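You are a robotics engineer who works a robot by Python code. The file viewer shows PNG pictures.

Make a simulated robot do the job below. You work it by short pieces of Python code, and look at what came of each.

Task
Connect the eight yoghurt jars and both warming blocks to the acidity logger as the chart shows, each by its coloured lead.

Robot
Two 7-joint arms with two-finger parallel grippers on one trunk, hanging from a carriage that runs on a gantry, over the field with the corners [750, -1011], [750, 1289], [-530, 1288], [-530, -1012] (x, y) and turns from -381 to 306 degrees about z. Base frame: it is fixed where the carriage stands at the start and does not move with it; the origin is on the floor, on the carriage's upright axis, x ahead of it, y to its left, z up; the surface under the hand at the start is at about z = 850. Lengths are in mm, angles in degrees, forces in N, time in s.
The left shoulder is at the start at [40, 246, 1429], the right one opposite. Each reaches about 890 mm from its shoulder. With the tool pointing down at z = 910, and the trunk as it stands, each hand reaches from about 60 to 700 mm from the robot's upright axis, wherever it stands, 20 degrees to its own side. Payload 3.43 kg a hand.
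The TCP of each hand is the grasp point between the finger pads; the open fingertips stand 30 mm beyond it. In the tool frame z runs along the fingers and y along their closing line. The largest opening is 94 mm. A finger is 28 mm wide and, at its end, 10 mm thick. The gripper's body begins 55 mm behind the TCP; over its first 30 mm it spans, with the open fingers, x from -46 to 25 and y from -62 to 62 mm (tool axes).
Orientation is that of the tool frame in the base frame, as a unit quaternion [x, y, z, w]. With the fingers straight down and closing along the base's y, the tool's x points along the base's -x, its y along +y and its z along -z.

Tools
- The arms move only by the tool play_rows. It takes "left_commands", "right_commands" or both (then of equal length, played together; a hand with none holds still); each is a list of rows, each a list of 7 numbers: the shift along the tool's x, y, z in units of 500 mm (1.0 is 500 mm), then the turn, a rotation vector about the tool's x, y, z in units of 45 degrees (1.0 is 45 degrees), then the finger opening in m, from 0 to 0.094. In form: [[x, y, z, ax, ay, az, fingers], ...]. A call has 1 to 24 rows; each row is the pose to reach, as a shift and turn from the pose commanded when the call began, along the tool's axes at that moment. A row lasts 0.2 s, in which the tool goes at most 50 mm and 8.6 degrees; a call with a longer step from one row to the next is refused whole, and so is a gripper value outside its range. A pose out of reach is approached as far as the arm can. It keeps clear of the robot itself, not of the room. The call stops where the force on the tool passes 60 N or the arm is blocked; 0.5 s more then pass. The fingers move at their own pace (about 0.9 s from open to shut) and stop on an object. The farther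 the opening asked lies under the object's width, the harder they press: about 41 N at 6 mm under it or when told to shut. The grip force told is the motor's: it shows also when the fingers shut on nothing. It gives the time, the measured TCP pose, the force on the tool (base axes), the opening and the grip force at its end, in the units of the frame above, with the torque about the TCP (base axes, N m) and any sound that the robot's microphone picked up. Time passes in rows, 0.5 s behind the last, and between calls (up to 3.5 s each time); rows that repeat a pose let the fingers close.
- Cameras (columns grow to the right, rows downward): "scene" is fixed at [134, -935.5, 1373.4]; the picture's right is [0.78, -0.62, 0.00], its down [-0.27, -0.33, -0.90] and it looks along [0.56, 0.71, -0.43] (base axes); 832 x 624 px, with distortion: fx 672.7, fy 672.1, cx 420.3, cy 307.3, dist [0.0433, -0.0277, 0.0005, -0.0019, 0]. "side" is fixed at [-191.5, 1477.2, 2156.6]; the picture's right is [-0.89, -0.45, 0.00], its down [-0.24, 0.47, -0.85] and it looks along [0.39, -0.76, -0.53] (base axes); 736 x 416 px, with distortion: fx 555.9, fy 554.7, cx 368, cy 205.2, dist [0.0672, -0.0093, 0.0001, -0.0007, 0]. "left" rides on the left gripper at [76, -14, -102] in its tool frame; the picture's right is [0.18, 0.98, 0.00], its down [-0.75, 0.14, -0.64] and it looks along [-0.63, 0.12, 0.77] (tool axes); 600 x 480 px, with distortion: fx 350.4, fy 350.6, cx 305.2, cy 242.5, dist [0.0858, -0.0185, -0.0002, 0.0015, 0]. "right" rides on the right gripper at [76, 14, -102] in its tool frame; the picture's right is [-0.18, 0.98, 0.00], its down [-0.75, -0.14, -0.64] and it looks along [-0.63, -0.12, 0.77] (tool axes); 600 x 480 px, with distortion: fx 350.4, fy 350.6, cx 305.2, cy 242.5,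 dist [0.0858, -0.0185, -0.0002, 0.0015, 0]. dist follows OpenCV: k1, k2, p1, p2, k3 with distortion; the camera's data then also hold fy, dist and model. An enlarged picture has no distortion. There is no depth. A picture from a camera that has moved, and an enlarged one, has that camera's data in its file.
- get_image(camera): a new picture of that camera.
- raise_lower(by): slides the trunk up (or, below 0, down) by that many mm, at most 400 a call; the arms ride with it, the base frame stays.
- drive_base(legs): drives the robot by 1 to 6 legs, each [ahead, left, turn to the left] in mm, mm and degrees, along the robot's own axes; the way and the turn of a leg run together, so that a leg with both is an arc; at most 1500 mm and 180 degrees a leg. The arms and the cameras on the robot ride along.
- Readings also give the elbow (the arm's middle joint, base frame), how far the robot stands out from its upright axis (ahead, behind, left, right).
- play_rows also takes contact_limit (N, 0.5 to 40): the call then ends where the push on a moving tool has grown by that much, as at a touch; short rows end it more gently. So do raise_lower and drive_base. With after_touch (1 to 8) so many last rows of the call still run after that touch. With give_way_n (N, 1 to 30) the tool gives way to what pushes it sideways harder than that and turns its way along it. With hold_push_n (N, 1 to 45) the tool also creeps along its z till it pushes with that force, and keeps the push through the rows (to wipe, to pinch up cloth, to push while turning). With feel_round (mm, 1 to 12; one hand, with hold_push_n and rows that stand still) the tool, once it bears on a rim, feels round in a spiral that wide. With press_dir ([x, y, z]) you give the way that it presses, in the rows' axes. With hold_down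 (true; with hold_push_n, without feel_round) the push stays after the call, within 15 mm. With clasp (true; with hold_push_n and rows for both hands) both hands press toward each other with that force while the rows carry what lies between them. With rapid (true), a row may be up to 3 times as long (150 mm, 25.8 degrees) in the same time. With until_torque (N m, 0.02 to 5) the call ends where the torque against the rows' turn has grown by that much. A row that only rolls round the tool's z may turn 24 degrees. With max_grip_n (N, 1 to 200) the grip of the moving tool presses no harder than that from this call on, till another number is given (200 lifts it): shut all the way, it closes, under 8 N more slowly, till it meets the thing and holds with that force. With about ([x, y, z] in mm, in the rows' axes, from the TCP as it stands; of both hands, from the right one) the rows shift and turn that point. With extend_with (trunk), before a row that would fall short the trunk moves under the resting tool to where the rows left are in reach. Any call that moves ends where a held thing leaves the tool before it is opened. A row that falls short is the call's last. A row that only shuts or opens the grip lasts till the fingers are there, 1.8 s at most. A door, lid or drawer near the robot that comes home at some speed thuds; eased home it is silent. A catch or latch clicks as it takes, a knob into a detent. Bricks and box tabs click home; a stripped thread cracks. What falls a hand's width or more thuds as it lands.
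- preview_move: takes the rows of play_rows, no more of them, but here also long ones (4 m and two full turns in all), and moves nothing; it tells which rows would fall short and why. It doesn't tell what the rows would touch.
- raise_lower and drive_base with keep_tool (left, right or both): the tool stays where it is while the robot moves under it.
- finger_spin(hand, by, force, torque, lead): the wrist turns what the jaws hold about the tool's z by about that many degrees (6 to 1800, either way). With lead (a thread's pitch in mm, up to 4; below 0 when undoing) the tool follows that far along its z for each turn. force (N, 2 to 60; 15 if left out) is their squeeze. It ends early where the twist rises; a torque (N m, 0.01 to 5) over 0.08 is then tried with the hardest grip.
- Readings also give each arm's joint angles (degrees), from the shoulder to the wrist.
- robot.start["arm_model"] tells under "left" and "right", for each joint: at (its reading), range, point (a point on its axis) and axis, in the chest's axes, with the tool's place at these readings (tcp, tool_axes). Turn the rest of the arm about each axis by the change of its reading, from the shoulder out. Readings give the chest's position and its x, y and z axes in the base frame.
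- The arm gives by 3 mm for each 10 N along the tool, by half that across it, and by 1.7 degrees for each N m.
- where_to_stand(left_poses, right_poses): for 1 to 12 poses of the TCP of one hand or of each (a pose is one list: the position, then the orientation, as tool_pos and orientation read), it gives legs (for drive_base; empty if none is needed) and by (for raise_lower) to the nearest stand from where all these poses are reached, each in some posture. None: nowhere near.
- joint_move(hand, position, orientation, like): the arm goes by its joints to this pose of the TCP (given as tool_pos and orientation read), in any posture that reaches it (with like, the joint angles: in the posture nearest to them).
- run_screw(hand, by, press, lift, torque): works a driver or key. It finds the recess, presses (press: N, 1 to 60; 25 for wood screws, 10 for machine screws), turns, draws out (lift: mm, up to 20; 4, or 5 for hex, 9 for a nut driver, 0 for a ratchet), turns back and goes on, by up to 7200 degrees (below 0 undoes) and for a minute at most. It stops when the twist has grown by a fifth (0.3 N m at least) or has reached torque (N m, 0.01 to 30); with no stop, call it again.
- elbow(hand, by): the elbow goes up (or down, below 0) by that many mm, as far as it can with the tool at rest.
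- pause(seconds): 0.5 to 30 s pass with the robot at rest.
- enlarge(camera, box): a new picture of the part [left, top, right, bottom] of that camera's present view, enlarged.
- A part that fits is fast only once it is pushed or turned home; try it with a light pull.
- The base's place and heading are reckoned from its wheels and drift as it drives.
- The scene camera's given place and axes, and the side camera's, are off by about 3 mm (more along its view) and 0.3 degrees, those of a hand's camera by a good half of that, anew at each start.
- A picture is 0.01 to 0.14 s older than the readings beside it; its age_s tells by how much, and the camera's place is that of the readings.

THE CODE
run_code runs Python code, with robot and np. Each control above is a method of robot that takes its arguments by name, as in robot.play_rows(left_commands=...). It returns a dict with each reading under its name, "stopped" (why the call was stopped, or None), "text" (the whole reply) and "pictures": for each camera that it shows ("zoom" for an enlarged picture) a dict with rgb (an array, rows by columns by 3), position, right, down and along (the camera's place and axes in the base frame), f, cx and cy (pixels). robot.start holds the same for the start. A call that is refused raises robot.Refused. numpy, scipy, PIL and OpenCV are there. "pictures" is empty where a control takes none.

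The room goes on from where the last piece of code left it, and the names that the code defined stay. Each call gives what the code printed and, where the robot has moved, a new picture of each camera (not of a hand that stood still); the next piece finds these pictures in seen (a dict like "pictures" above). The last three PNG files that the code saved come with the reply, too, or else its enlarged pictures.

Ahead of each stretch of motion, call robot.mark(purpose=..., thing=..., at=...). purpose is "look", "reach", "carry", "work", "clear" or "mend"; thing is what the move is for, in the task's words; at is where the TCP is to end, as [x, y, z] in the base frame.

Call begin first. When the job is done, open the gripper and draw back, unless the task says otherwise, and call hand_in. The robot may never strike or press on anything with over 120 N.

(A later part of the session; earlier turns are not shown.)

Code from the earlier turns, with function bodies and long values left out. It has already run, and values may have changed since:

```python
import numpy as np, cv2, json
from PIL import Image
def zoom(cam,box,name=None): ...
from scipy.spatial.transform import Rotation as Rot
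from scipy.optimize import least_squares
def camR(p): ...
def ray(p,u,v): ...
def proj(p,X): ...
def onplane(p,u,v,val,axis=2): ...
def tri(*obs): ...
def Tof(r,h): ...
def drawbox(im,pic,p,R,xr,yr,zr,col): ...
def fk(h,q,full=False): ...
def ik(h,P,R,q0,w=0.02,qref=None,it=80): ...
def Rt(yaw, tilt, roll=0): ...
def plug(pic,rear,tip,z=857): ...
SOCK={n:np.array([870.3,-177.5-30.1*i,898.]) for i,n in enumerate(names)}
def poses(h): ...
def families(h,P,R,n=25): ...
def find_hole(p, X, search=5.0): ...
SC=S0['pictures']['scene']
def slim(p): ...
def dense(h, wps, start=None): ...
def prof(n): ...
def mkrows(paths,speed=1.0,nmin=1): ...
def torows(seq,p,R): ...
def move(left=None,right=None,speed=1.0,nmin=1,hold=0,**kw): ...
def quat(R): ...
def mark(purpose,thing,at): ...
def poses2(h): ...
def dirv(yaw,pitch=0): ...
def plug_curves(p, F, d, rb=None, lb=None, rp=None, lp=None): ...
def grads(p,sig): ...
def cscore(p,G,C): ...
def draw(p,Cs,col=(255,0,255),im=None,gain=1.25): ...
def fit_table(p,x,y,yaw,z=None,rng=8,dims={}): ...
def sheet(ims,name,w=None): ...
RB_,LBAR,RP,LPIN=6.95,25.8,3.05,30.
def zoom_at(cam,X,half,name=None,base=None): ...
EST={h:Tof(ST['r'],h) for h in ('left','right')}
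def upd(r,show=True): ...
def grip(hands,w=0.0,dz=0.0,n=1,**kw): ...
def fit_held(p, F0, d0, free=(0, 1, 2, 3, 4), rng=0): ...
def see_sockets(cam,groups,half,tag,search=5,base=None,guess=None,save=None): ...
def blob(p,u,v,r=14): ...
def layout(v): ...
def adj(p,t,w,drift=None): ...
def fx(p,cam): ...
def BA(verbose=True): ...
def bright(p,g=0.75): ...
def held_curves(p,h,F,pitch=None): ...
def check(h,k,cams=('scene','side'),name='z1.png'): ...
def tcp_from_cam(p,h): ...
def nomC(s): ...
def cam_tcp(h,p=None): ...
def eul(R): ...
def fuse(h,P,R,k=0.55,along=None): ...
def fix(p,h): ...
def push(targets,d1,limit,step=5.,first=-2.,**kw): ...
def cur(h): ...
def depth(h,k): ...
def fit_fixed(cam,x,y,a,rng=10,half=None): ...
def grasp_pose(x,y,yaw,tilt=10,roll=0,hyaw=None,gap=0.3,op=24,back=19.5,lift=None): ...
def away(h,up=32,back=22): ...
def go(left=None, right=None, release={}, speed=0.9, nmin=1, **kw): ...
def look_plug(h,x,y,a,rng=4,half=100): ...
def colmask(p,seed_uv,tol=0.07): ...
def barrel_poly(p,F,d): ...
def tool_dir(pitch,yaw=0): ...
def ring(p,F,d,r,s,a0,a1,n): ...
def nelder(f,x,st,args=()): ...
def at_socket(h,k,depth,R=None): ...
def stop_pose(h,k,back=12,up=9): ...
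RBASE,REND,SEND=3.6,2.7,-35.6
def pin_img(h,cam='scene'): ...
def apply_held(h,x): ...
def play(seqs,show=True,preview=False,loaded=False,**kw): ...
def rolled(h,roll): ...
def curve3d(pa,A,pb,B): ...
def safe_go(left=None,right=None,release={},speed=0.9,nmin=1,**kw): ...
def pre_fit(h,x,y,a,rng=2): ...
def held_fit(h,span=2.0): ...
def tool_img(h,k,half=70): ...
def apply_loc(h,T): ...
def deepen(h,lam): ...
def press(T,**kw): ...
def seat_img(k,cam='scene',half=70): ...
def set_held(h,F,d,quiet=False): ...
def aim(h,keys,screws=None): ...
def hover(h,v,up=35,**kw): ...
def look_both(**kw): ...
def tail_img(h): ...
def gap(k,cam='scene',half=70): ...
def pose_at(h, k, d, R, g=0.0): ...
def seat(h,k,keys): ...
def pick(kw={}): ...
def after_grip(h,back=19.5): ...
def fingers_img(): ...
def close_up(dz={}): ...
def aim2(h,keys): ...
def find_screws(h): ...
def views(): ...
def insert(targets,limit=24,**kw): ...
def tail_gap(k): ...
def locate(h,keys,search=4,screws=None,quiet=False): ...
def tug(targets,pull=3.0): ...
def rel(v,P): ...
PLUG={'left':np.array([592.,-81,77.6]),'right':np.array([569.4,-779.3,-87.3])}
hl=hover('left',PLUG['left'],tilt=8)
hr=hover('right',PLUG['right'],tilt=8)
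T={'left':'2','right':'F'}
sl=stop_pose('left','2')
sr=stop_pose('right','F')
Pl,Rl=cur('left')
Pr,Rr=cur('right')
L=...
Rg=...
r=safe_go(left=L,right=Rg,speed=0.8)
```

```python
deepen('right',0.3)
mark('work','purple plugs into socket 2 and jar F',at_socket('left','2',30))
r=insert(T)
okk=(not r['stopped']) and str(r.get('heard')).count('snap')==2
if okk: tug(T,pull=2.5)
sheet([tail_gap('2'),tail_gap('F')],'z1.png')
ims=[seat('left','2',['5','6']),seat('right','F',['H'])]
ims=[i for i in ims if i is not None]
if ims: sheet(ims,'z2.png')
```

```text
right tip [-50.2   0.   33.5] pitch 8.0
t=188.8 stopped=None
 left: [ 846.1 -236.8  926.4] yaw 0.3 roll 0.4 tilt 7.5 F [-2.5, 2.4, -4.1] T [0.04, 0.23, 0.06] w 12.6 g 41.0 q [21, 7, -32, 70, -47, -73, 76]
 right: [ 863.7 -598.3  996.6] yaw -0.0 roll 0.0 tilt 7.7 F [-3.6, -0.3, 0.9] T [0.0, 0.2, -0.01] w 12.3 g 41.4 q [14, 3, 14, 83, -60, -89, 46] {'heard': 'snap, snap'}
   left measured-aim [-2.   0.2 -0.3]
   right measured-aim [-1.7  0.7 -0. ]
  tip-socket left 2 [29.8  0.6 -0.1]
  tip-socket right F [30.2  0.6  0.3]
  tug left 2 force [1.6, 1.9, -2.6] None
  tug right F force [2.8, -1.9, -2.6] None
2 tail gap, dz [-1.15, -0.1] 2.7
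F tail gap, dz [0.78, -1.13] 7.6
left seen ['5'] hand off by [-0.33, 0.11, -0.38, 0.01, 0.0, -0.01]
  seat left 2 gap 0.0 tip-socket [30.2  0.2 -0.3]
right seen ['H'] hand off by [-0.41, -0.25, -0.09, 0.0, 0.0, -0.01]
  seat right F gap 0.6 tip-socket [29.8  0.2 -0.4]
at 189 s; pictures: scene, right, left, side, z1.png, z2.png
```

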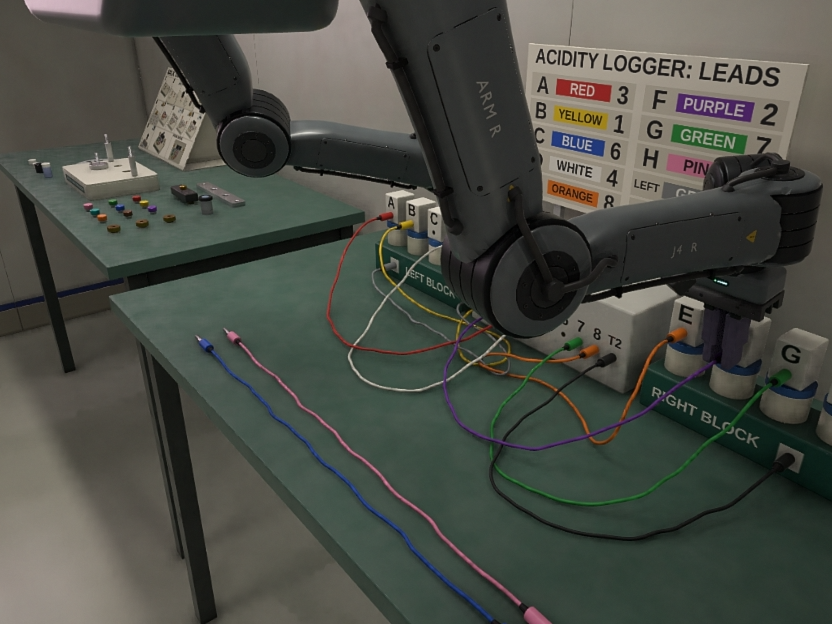

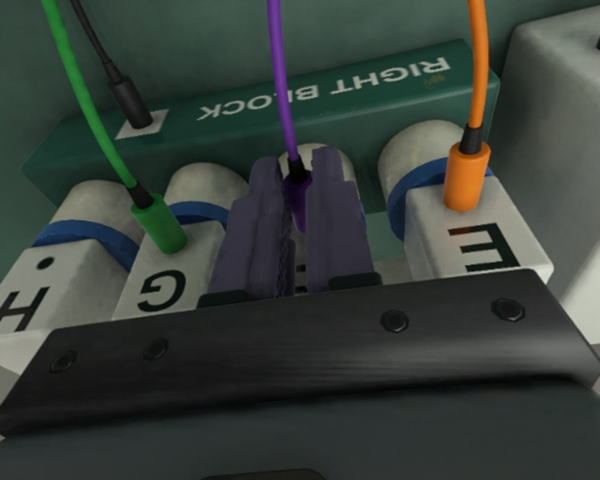

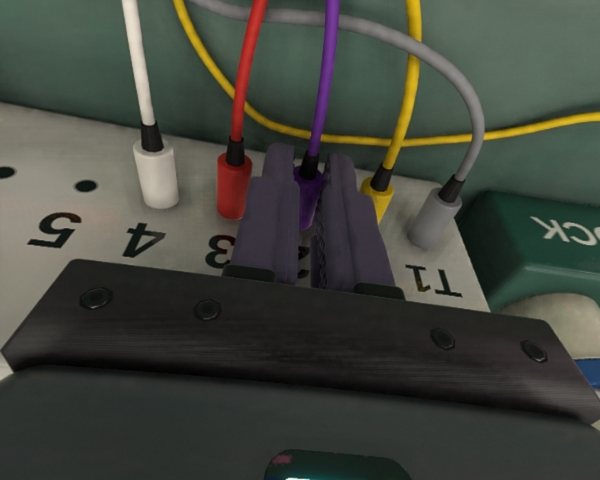

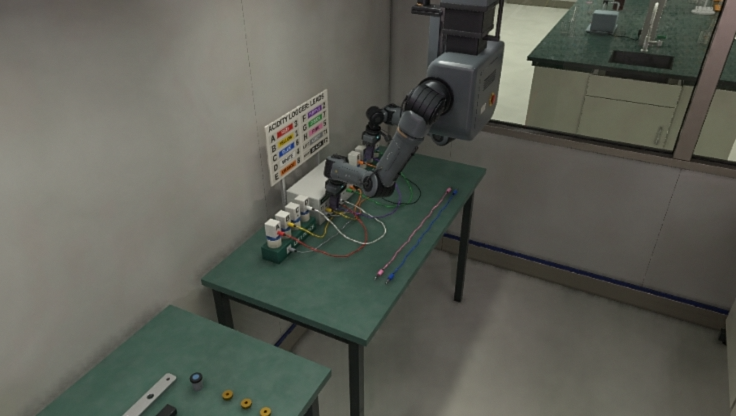

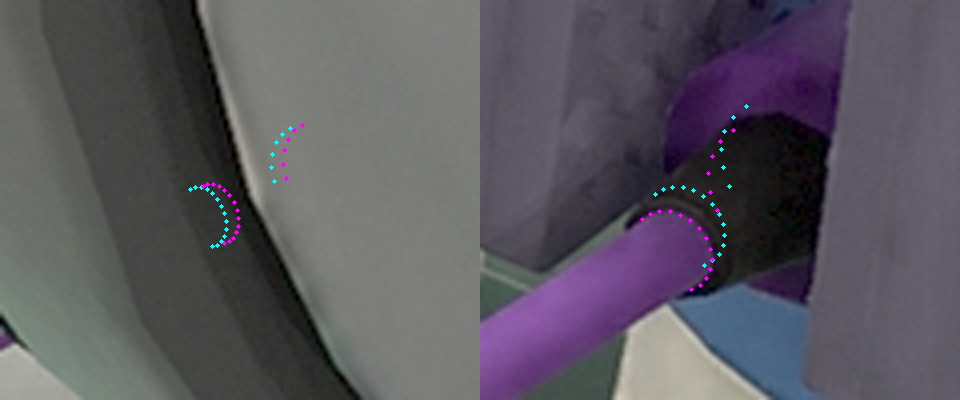

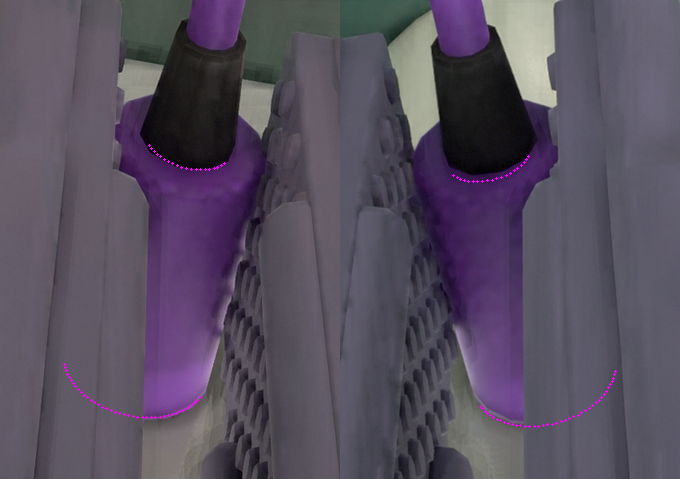

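```python
v1,i1,_=fit_fixed('scene',504,30,90);print(v1)
PLUG={'left':np.array(v1)+[1,1.5,0],'right':np.array([488.,-672,-91.])}
assert np.hypot(v1[0]-504,v1[1]-30)<8
hl=hover('left',PLUG['left'],up=28,tilt=8);hr=hover('right',PLUG['right'],up=28,tilt=8)
mark('reach','pink lead',hl[0])
L=away('left',38,22)+[(np.array([730,-165,982.]),Rt(25,8)),(np.array([600,-45,958.]),Rt(62,8)),(np.array([520,2,928.]),Rt(85,8)),(*hl,0.026)]
Rg=away('right',26,22)+[(np.array([735,-620,1005.]),Rt(-25,8)),(np.array([600,-645,960.]),Rt(-62,8)),(np.array([508,-648,928.]),Rt(-86,8)),(*hr,0.022)]
r=safe_go(left=L,right=Rg,release={'left':0.0195,'right':0.022})
if r is not None:
    look_both(rng=6)
    sheet([gap('2'),gap('F')],'z2.png')
```

```text
[505.9  32.6  86.4]
t=193.7 stopped=None
 left: [504.8   9.9 909.6] yaw 86.4 roll -0.1 tilt 8.2 F [-0.1, 0.0, -0.4] T [-0.01, 0.01, 0.01] w 26.1 g 0.1 q [-47, 26, -2, 117, -23, -68, 129]
 right: [ 487.8 -650.2  913.1] yaw -91.1 roll -0.0 tilt 8.2 F [-0.5, 0.4, 0.6] T [0.01, 0.01, 0.0] w 22.7 g 0.1 q [-50, 17, 4, 118, -16, -68, 115] 
   left measured-aim [-0.4 -1.6  0.2]
   right measured-aim [-0.5 -1.1  3.3]
left plug [507.3  34.1  87.1] was [506.9  34.1  86.4]
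right plug [ 489.  -670.5  -91.4] was [ 488. -672.  -91.]
2 scene gap [4.22, -0.38, -0.56] score 3.14
F scene gap [0.55, -0.22, -0.08] score 4.77
at 194 s; pictures: scene, right, left, side, z1.png, z2.png
```

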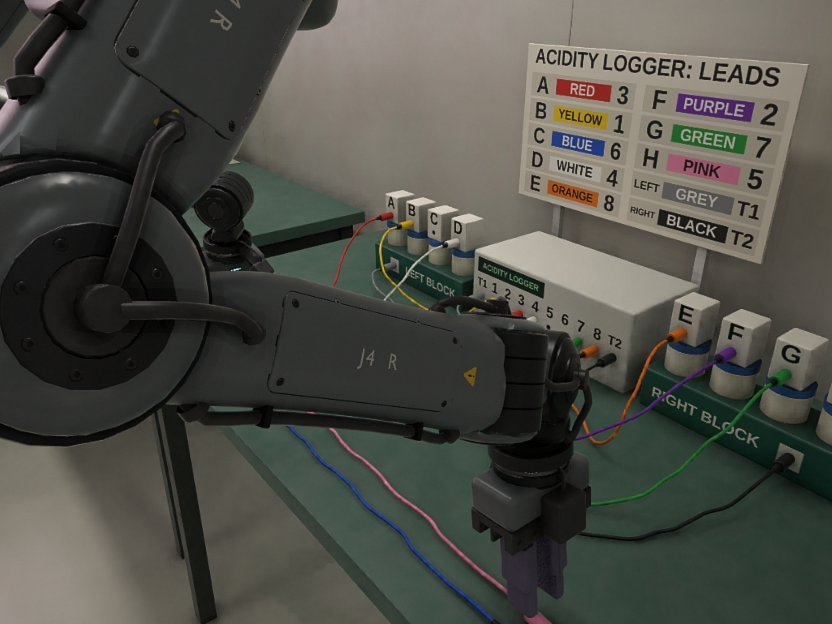

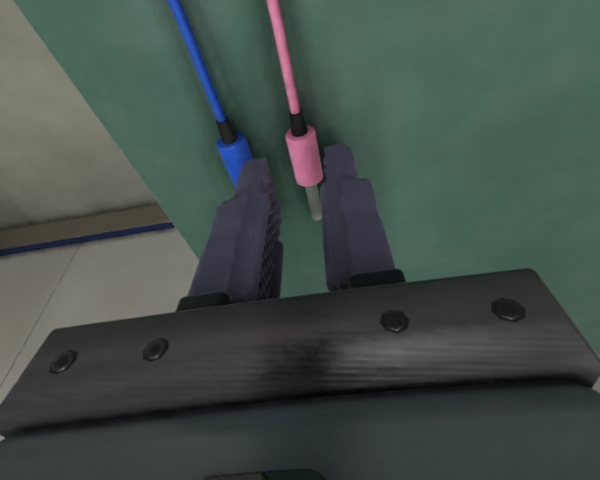

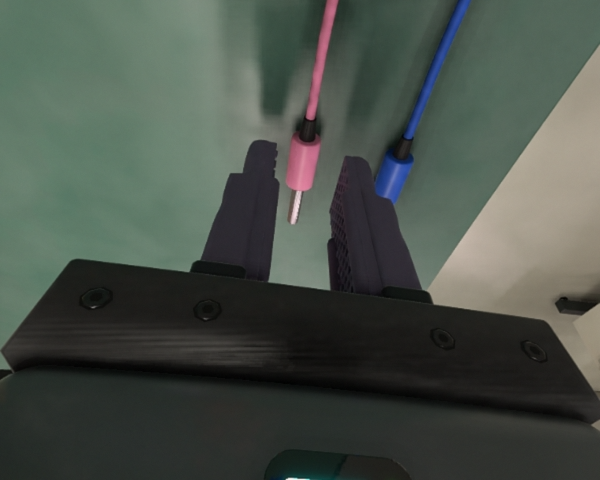

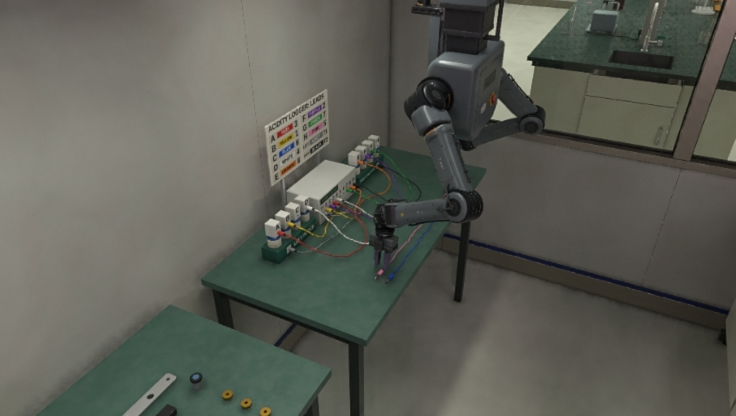

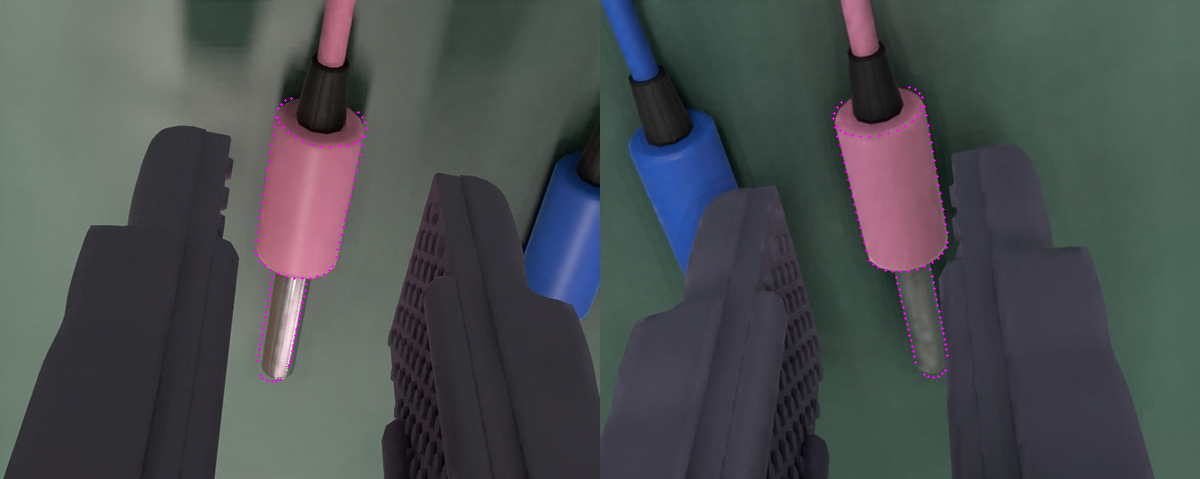

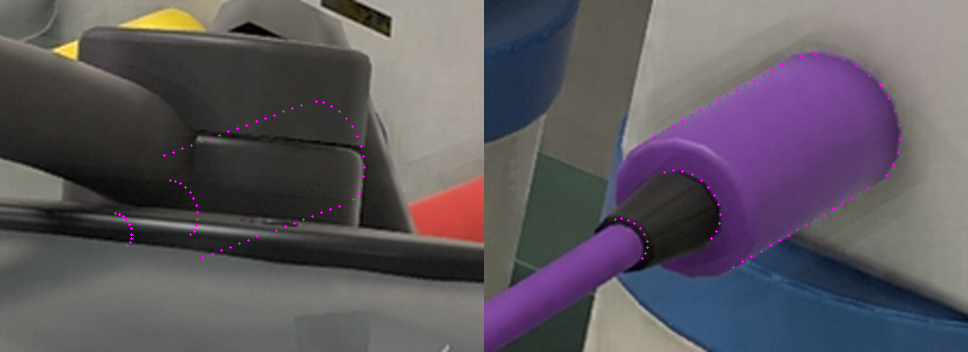

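```python
mark('reach','pink lead',grasp_pose(*PLUG['left'],tilt=8,gap=0,back=20)[0])
if pick(): print(close_up())
```

```text
t=196.0 stopped=stopped in row 7 (right hand): the force on the tool changed by as much as was asked; the commanded pose now lies on the row's line, as far along as the tool got
 left: [504.5   9.3 883.2] yaw 87.1 roll -0.0 tilt 8.2 F [-0.3, 0.5, -0.5] T [0.0, 0.01, -0.02] w 26.1 g 0.0 q [-44, 28, -6, 112, -17, -65, 127]
 right: [ 489.5 -646.9  880.7] yaw -91.5 roll 0.0 tilt 8.2 F [-0.6, -0.3, 0.4] T [0.02, 0.01, 0.02] w 22.7 g 0.0 q [-47, 19, -1, 112, -11, -65, 115] 
   left measured-aim [-1.  -0.8  1.2]
   right measured-aim [ 0.6  0.7 -0.5]
widths {'left': (12.3, [0.8, 0.3, 0.0]), 'right': (12.3, [-0.2, -0.3, -0.1])}
left held shift 0.04 pitch -0.04
left tip [-50.5   0.1  34.4] pitch 8.2
left tip [-50.5   0.1  34.3] pitch 8.2
right held shift 1.18 pitch -0.81
right tip [-51.5   0.   32.8] pitch 8.2
right tip [-51.7   0.   33. ] pitch 8.2
True
at 197 s; pictures: scene, right, left, side, z1.png
```

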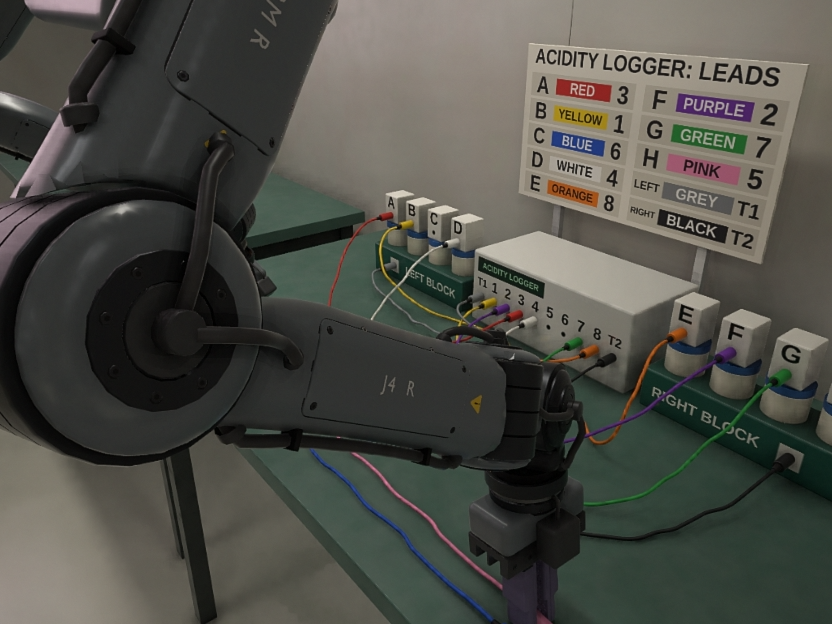

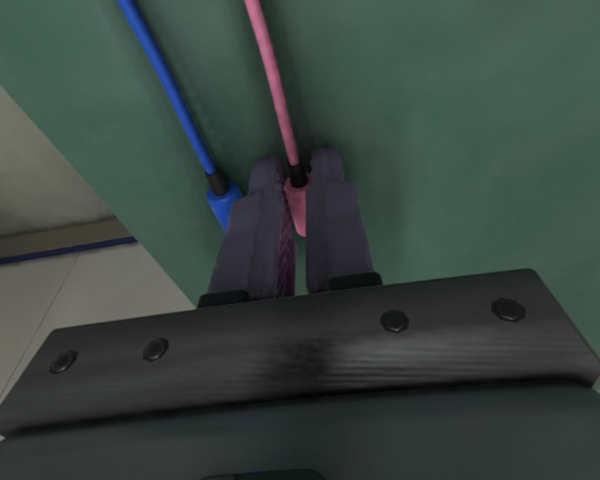

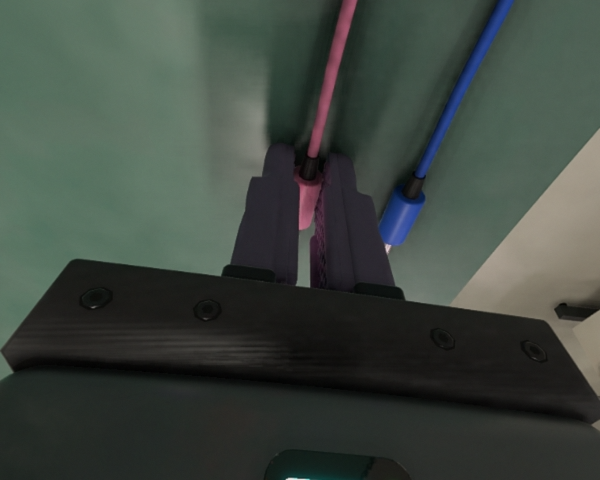

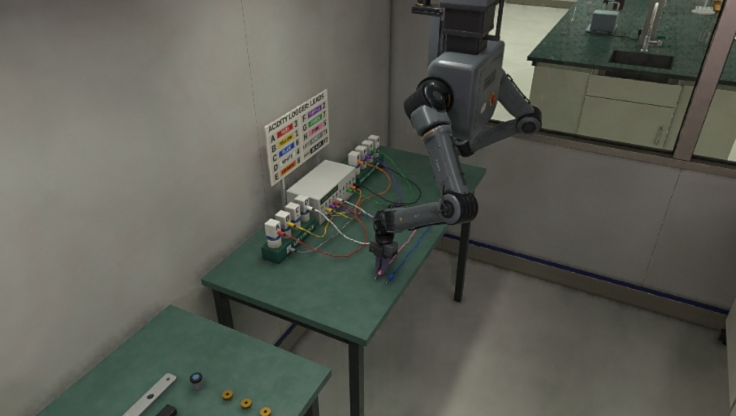

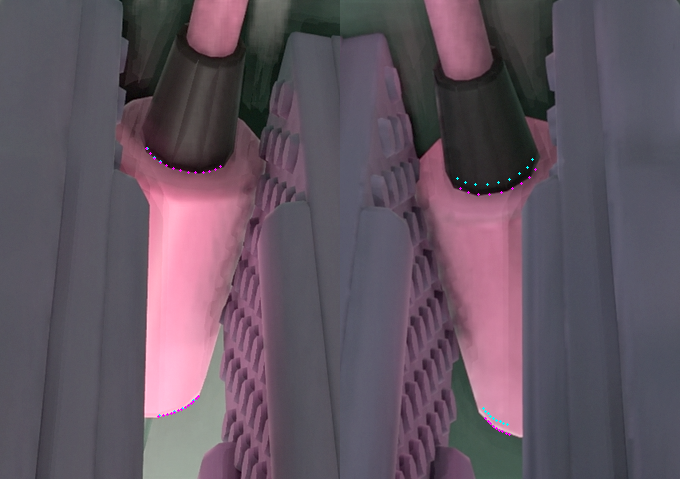

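```python
Image.fromarray(gap('2')).save('z1.png')
T={'left':'5','right':'H'}
sl=stop_pose('left','5');sr=stop_pose('right','H')
mark('carry','pink lead to socket 5 and jar H',sl[0])
Pl,Rl=cur('left');Pr,Rr=cur('right')
L=[(Pl+[5,-2,22],Rl),(np.array([580,-50,945.]),Rt(66,8)),(np.array([675,-215,975.]),Rt(30,8)),(sl[0]+[-38,10,22],Rt(4,8)),sl]
Rg=[(Pr+[5,2,22],Rr),(np.array([570,-665,950.]),Rt(-66,8)),(np.array([690,-712,1000.]),Rt(-26,8)),(sr[0]+[-35,0,4],Rt(-3,8)),sr]
r=safe_go(left=L,right=Rg,speed=0.8)
if r is not None:
    IM={'left':aim2('left',['6']),'right':aim2('right',['H'])};views()
```

```text
2 scene gap [-0.06, -0.09, -0.04] score 5.88
t=200.8 stopped=None
 left: [ 803.9 -327.3  937. ] yaw 0.1 roll -0.2 tilt 8.1 F [0.7, 0.9, 0.7] T [-0.01, 0.01, 0.02] w 12.3 g 40.6 q [22, 2, -42, 71, -47, -75, 88]
 right: [ 819.1 -730.2 1005.1] yaw -0.0 roll 0.0 tilt 8.1 F [0.5, 0.2, -0.6] T [0.0, 0.0, 0.01] w 12.3 g 41.4 q [13, 2, 38, 85, -66, -92, 28] 
   left measured-aim [ 1.2 -0.9  1.5]
   right measured-aim [0.6 0.5 0.9]
left screws shifted by [-1.84, 1.02] contrast 1.86
left no socket seen
left held shift -0.01 pitch -0.34
right screws shifted by [-0.25, 0.44] contrast 2.38
right seen [] hand off by [-0.22, 0.03, -0.42, -0.0, -0.01, 0.0]
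right held shift 0.28 pitch -1.25
at 201 s; pictures: scene, right, left, side, z1.png, z2.png
```

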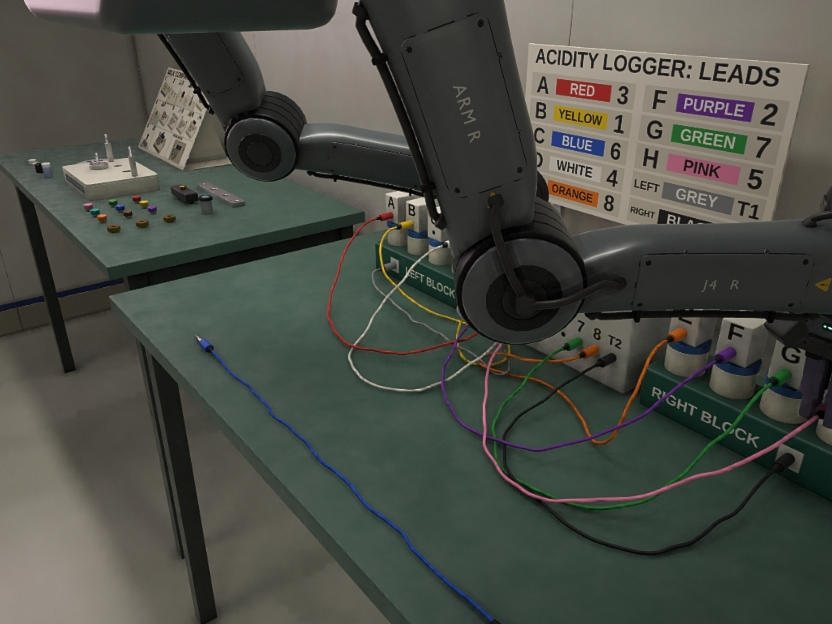

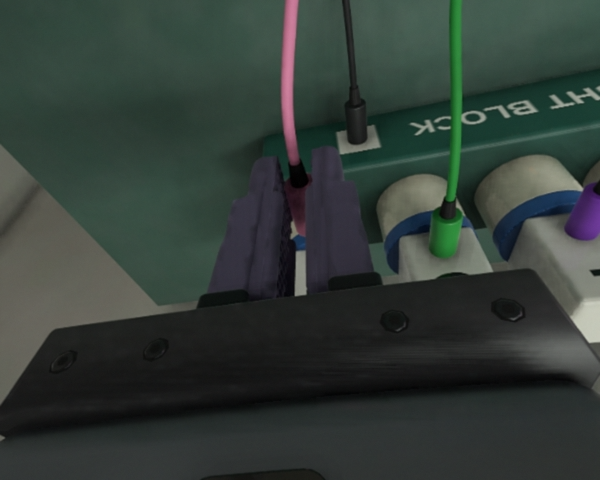

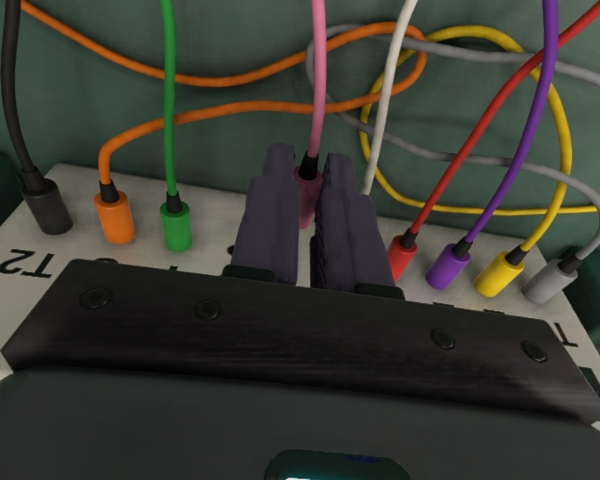

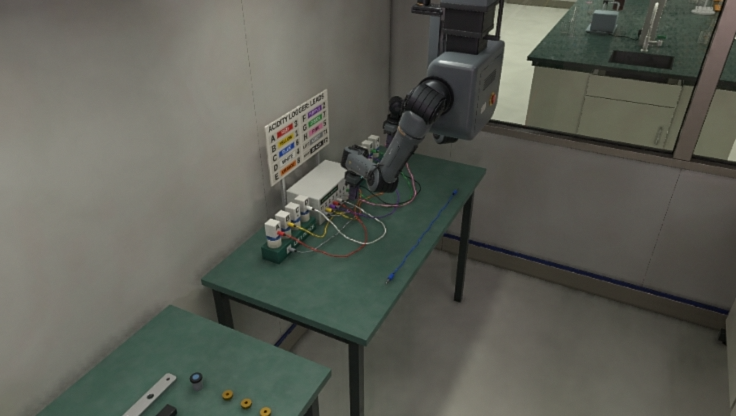

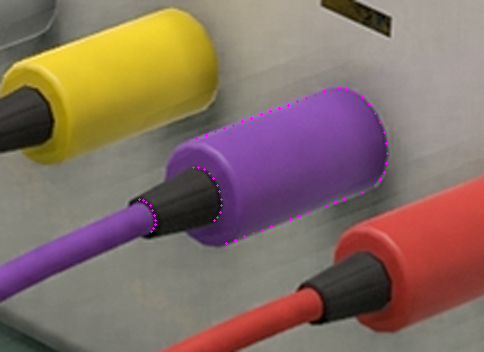

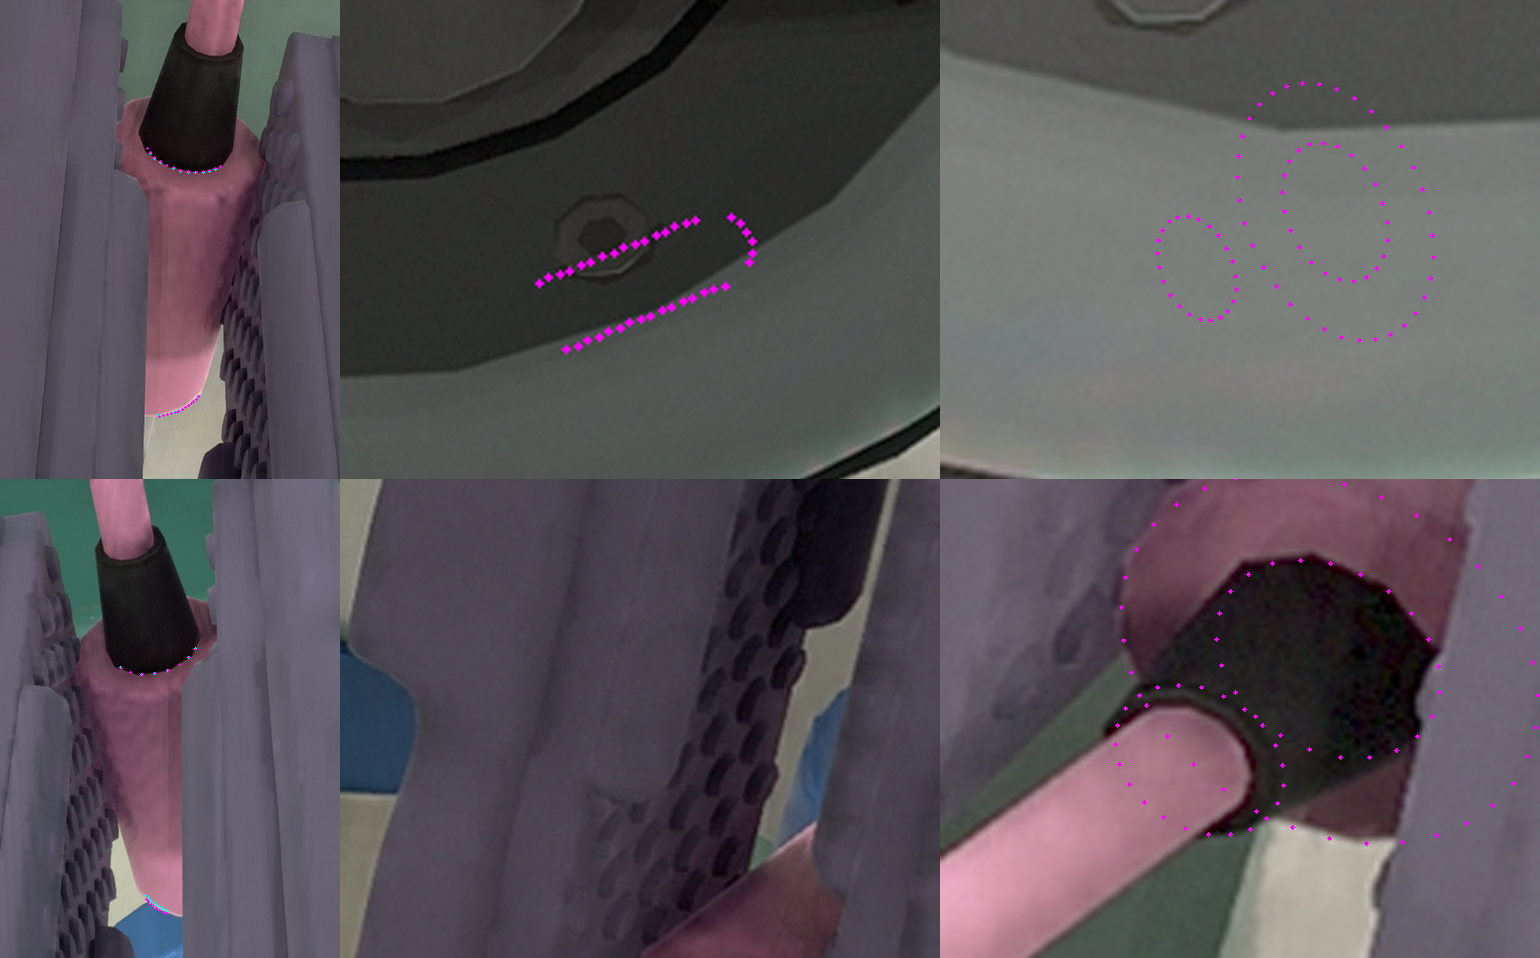

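```python
dX=np.array([1.,0,0])
def pcurves(p,F):
    C=plug_curves(p,F,dX,rb=6.75)
    return C[:2]+[C[4],ring(p,F,dX,RBASE,-LBAR,-80,80,12)]
def gap_val(k):
    p=zoom_at('scene',SOCK[k]+[-15,0,0],70,base=SC);G=grads(p,1.0)
    cv=lambda x:pcurves(p,SOCK[k]+[-x[0],x[1],x[2]])
    f=lambda x:-cscore(p,G,cv(x))+1.0*(x[1]**2+x[2]**2)
    b=min([(f((a,0,c)),a,0,c) for a in np.arange(-1,3.1,.25) for c in (-.2,0,.2)]);x,sc=nelder(f,b[1:],[.2,.1,.1]);return x,-sc
PG={'2':np.array([-0.06,-0.09,-0.04]),'3':np.array([0.56,-0.13,-0.09]),'F':np.array([0.55,-0.22,-0.08]),'A':np.array([-0.22,-0.08,-0.12])}
for k in ['7','8','T2','G','RB','E']:
    PG[k],s=gap_val(k);print(k,np.round(PG[k],2).tolist(),round(s,1))
def locate_plugs(h,keys,screws=None):
    base=robot.get_image(camera=h)['pictures'][h];obs=[];ims=[]
    for k in keys:
        F=SOCK[k]+PG[k]*[-1,1,1];M=F-13*dX
        p=zoom_at(h,M,60,base=base);ra=(M-p['position']);ra/=np.linalg.norm(ra)
        e1=np.cross(ra,dX);e1/=np.linalg.norm(e1);e2=np.cross(e1,ra)
        G=grads(p,3.0);f=lambda x:-cscore(p,G,pcurves(p,F+x[0]*e1+x[1]*e2))
        b=min([(f((a,c)),a,c) for a in np.arange(-3,3.1,.5) for c in np.arange(-3,3.1,.5)])
        G=grads(p,1.5);x,sc=nelder(f,b[1:],[.2,.2]);d=x[0]*e1+x[1]*e2
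        print('  ',k,np.round(x,2).tolist(),round(-sc,1));obs.append((slim(p),M,proj(p,M+d)))
        ims.append(draw(p,pcurves(p,F+d),im=bright(p))[60:420,150:450])
    P,R=EST[h];piv=P+R@[-20,0,28]
    def res(x):
        D=Rot.from_rotvec(np.radians(x[3:]));r=[]
        for p,M,uv in obs:
            X=piv+D.inv().apply(M-piv-x[:3]);r+=list((proj(p,X)-uv)*np.linalg.norm(X-p['position'])/p['f']/0.25)
        return np.r_[r,x[:3]/1.3,x[3:]/0.13]
    o=least_squares(res,np.zeros(6));x=o.x;D=Rot.from_rotvec(np.radians(x[3:])).as_matrix()
    print(h,'hand off by',np.round(x,2).tolist(),'res',np.round(o.fun[:-6]*0.25,2).tolist())
    return (piv+x[:3]+D@(P-piv),D@R),np.hstack(ims)
TL,a=locate_plugs('left',['8','7','2']);TR,b=locate_plugs('right',['G','F','RB'])
Image.fromarray(np.vstack([a,b])).save('z1.png')
```

```text
7 [-0.34, -0.08, -0.09] 5.7
8 [0.38, 0.18, 0.21] 6.1
T2 [0.17, -0.06, -0.05] 5.9
G [0.43, -0.29, -0.14] 4.5
RB [-0.05, 0.08, 0.03] 5.1
E [0.25, -0.09, -0.06] 5.9
   8 [-0.38, 0.34] 4.1
   7 [0.04, 0.06] 3.6
   2 [-0.37, 0.11] 3.8
left hand off by [-0.17, -0.24, -0.09, -0.05, 0.0, -0.01] res [-0.25, -0.08, 0.31, 0.14, -0.05, -0.06]
   G [0.51, 0.11] 3.4
   F [0.65, 0.42] 2.4
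   RB [0.54, 0.16] 4.3
right hand off by [-0.41, 0.45, 0.38, 0.02, -0.01, 0.03] res [-0.09, 0.03, 0.06, -0.05, 0.03, 0.02]
at 201 s; pictures: z1.png
```

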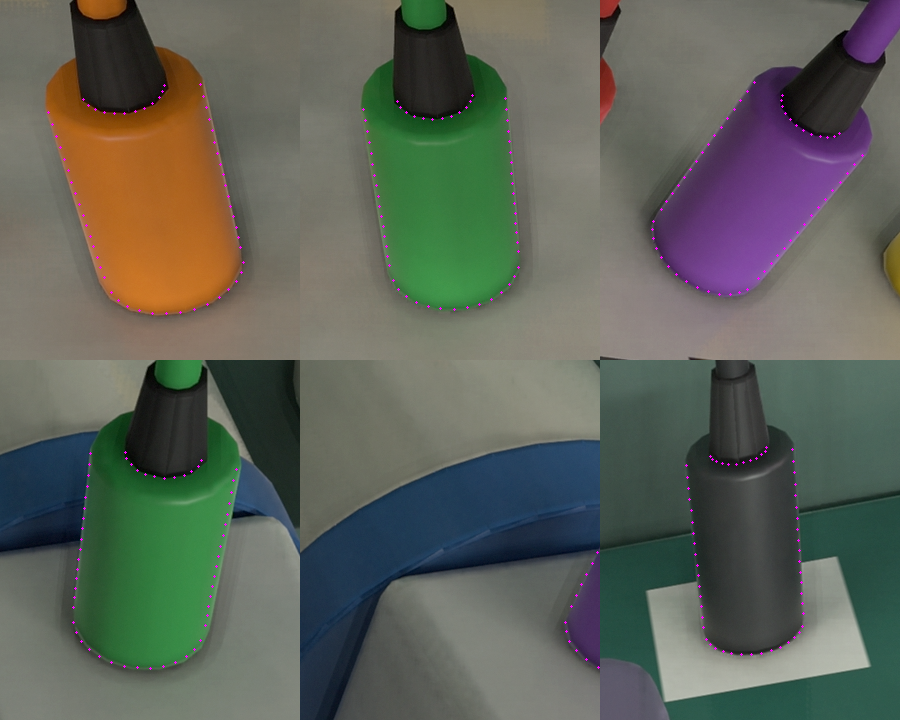

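```python
apply_loc('left',TL);apply_loc('right',((TR[0]*0.6+EST['right'][0]*0.4),TR[1]))
mark('work','pink plugs into socket 5 and jar H',at_socket('left','5',30))
r=insert(T)
okk=(not r['stopped']) and str(r.get('heard')).count('snap')==2
if okk: tug(T,pull=2.5)
def seat_p(h,k,keys):
    Tt,_=locate_plugs(h,keys);EST[h]=Tt;P,R=Tt;p=zoom_at(h,P+R@[-3,0,24],60);G=grads(p,2.0)
    f=lambda g:-cscore(p,G,[ring(p,SOCK[k]-[g,0,0],dX,RBASE,-LBAR,-60,60,20)])
    gs=np.arange(-2,4,.1);g=gs[np.argmin([f(x) for x in gs])]
    print('  seat',h,k,'gap',round(g,1),'tip-socket',depth(h,k));F=SOCK[k]
    return draw(p,[ring(p,F,dX,6.8,0,-70,70,41),ring(p,F,dX,RBASE,-LBAR,-60,60,20)],im=bright(p))[:,130:470]
sheet([seat_p('left','5',['8','7','2']),seat_p('right','H',['G','RB'])],'z1.png')
```

```text
t=204.8 stopped=None
 left: [ 844.1 -325.7  928. ] yaw -0.1 roll 0.0 tilt 7.8 F [-3.9, -2.9, -2.6] T [-0.07, 0.18, -0.14] w 12.3 g 41.2 q [28, 0, -43, 60, -43, -70, 83]
 right: [ 861.2 -731.   994.8] yaw 0.4 roll 0.2 tilt 7.8 F [-1.8, 3.7, -0.3] T [0.06, 0.19, 0.1] w 12.3 g 40.4 q [17, 9, 28, 75, -59, -86, 29] {'heard': 'snap, snap'}
   left measured-aim [-2.9  1.1  0.1]
   right measured-aim [-1.8  0.1 -1.3]
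  tip-socket left 5 [28.9  1.   0.4]
  tip-socket right H [30.   0.5 -1. ]
  tug left 5 force [3.6, -3.0, -5.4] None
  tug right H force [0.0, 3.6, -0.2] None
   8 [-0.24, 0.59] 3.9
   7 [0.12, 0.16] 3.8
   2 [-0.55, -0.16] 3.7
left hand off by [0.01, -0.36, -0.37, -0.01, -0.0, -0.09] res [-0.27, -0.21, 0.38, 0.19, -0.09, 0.02]
  seat left 5 gap 0.5 tip-socket [29.2 -0.   0.4]
   G [-0.63, -0.02] 3.8
   RB [-0.23, 0.28] 4.5
right hand off by [-0.04, -0.45, -0.41, 0.07, 0.04, -0.03] res [-0.14, 0.1, 0.12, -0.1]
  seat right H gap 0.7 tip-socket [30.  -0.2 -0.8]
at 206 s; pictures: scene, right, left, side, z1.png
```

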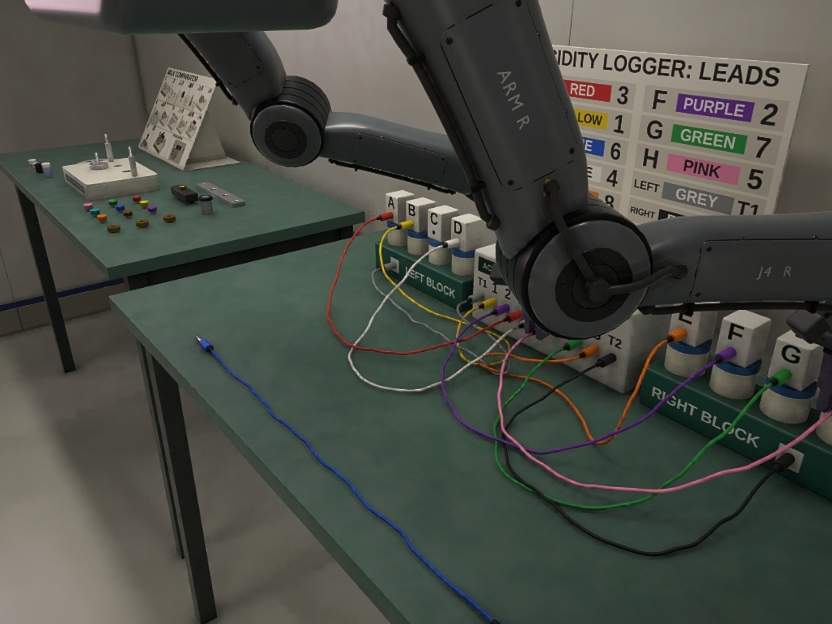

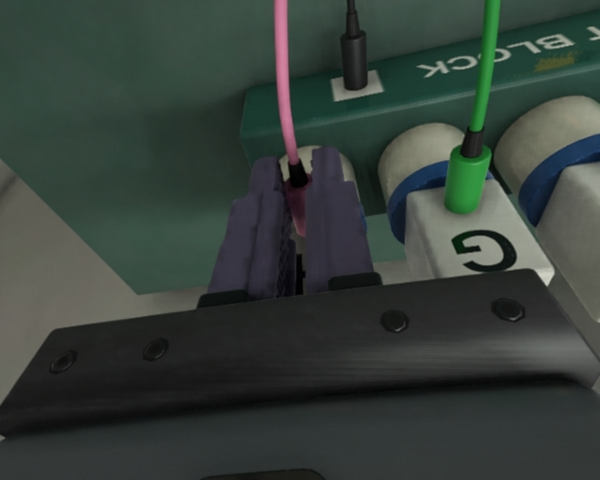

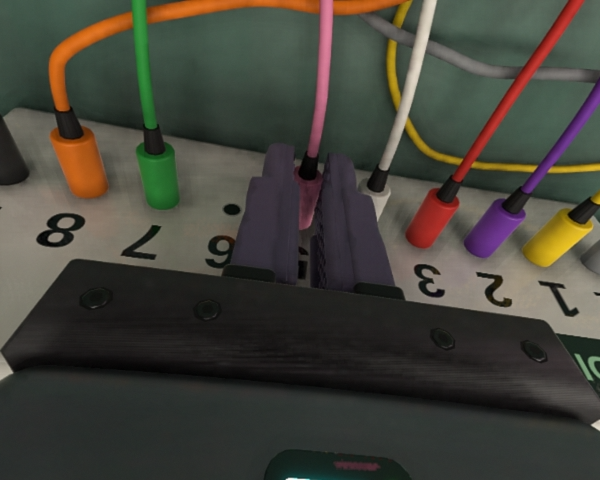

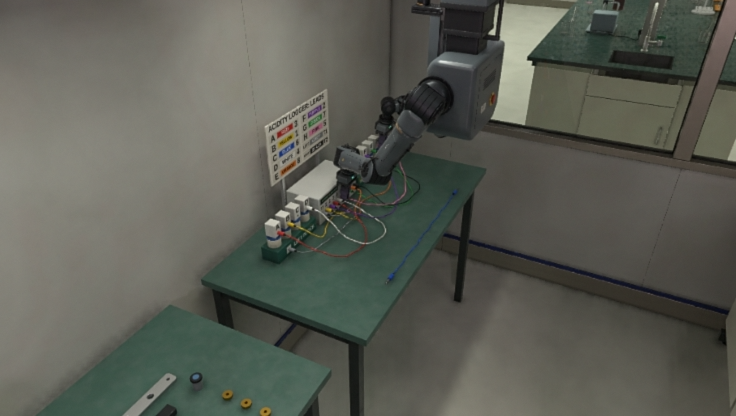

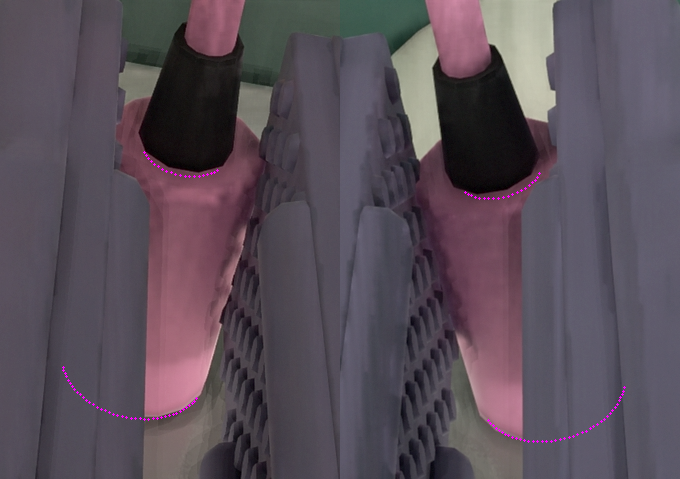

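```python
Pl,Rl=cur('left');Pr,Rr=cur('right')
mark('work','pink plug in jar H (light pull)',Pr+[-1.5,0,-0.3])
s={'left':[(Pl+[0.5,0,0],Rl,0.0195)]*4,'right':[(Pr,Rr,0.0)]*2+[(Pr+[-1.5,0,-0.3],Rr,0.0)]*2}
r=play(s,loaded=True,show=False);print(r['left_force'],r['right_force'],r['left_width'],r.get('heard'),depth('right','H'))
im=seat_p('right','H',['G','RB'])
v1,i1,_=fit_fixed('scene',460,35,92);v2,i2,_=fit_fixed('side',457,-668,-90,rng=6);print(v1,v2)
sheet([im,i1,i2],'z1.png')
```

```text
[0.6, 0.0, 0.6] [4.5, 1.3, -1.4] 19.1 None [30.5  0.   0.3]
   G [-0.63, 0.73] 3.7
   RB [-0.01, 1.06] 4.5
right hand off by [-0.67, -0.24, -0.82, 0.09, 0.06, -0.03] res [-0.17, 0.11, 0.16, -0.14]
  seat right H gap 0.9 tip-socket [29.8 -0.2 -0.6]
[460.3  35.9  87.6] [ 456.8 -667.3  -89.9]
at 208 s; pictures: scene, left, side, z1.png
```

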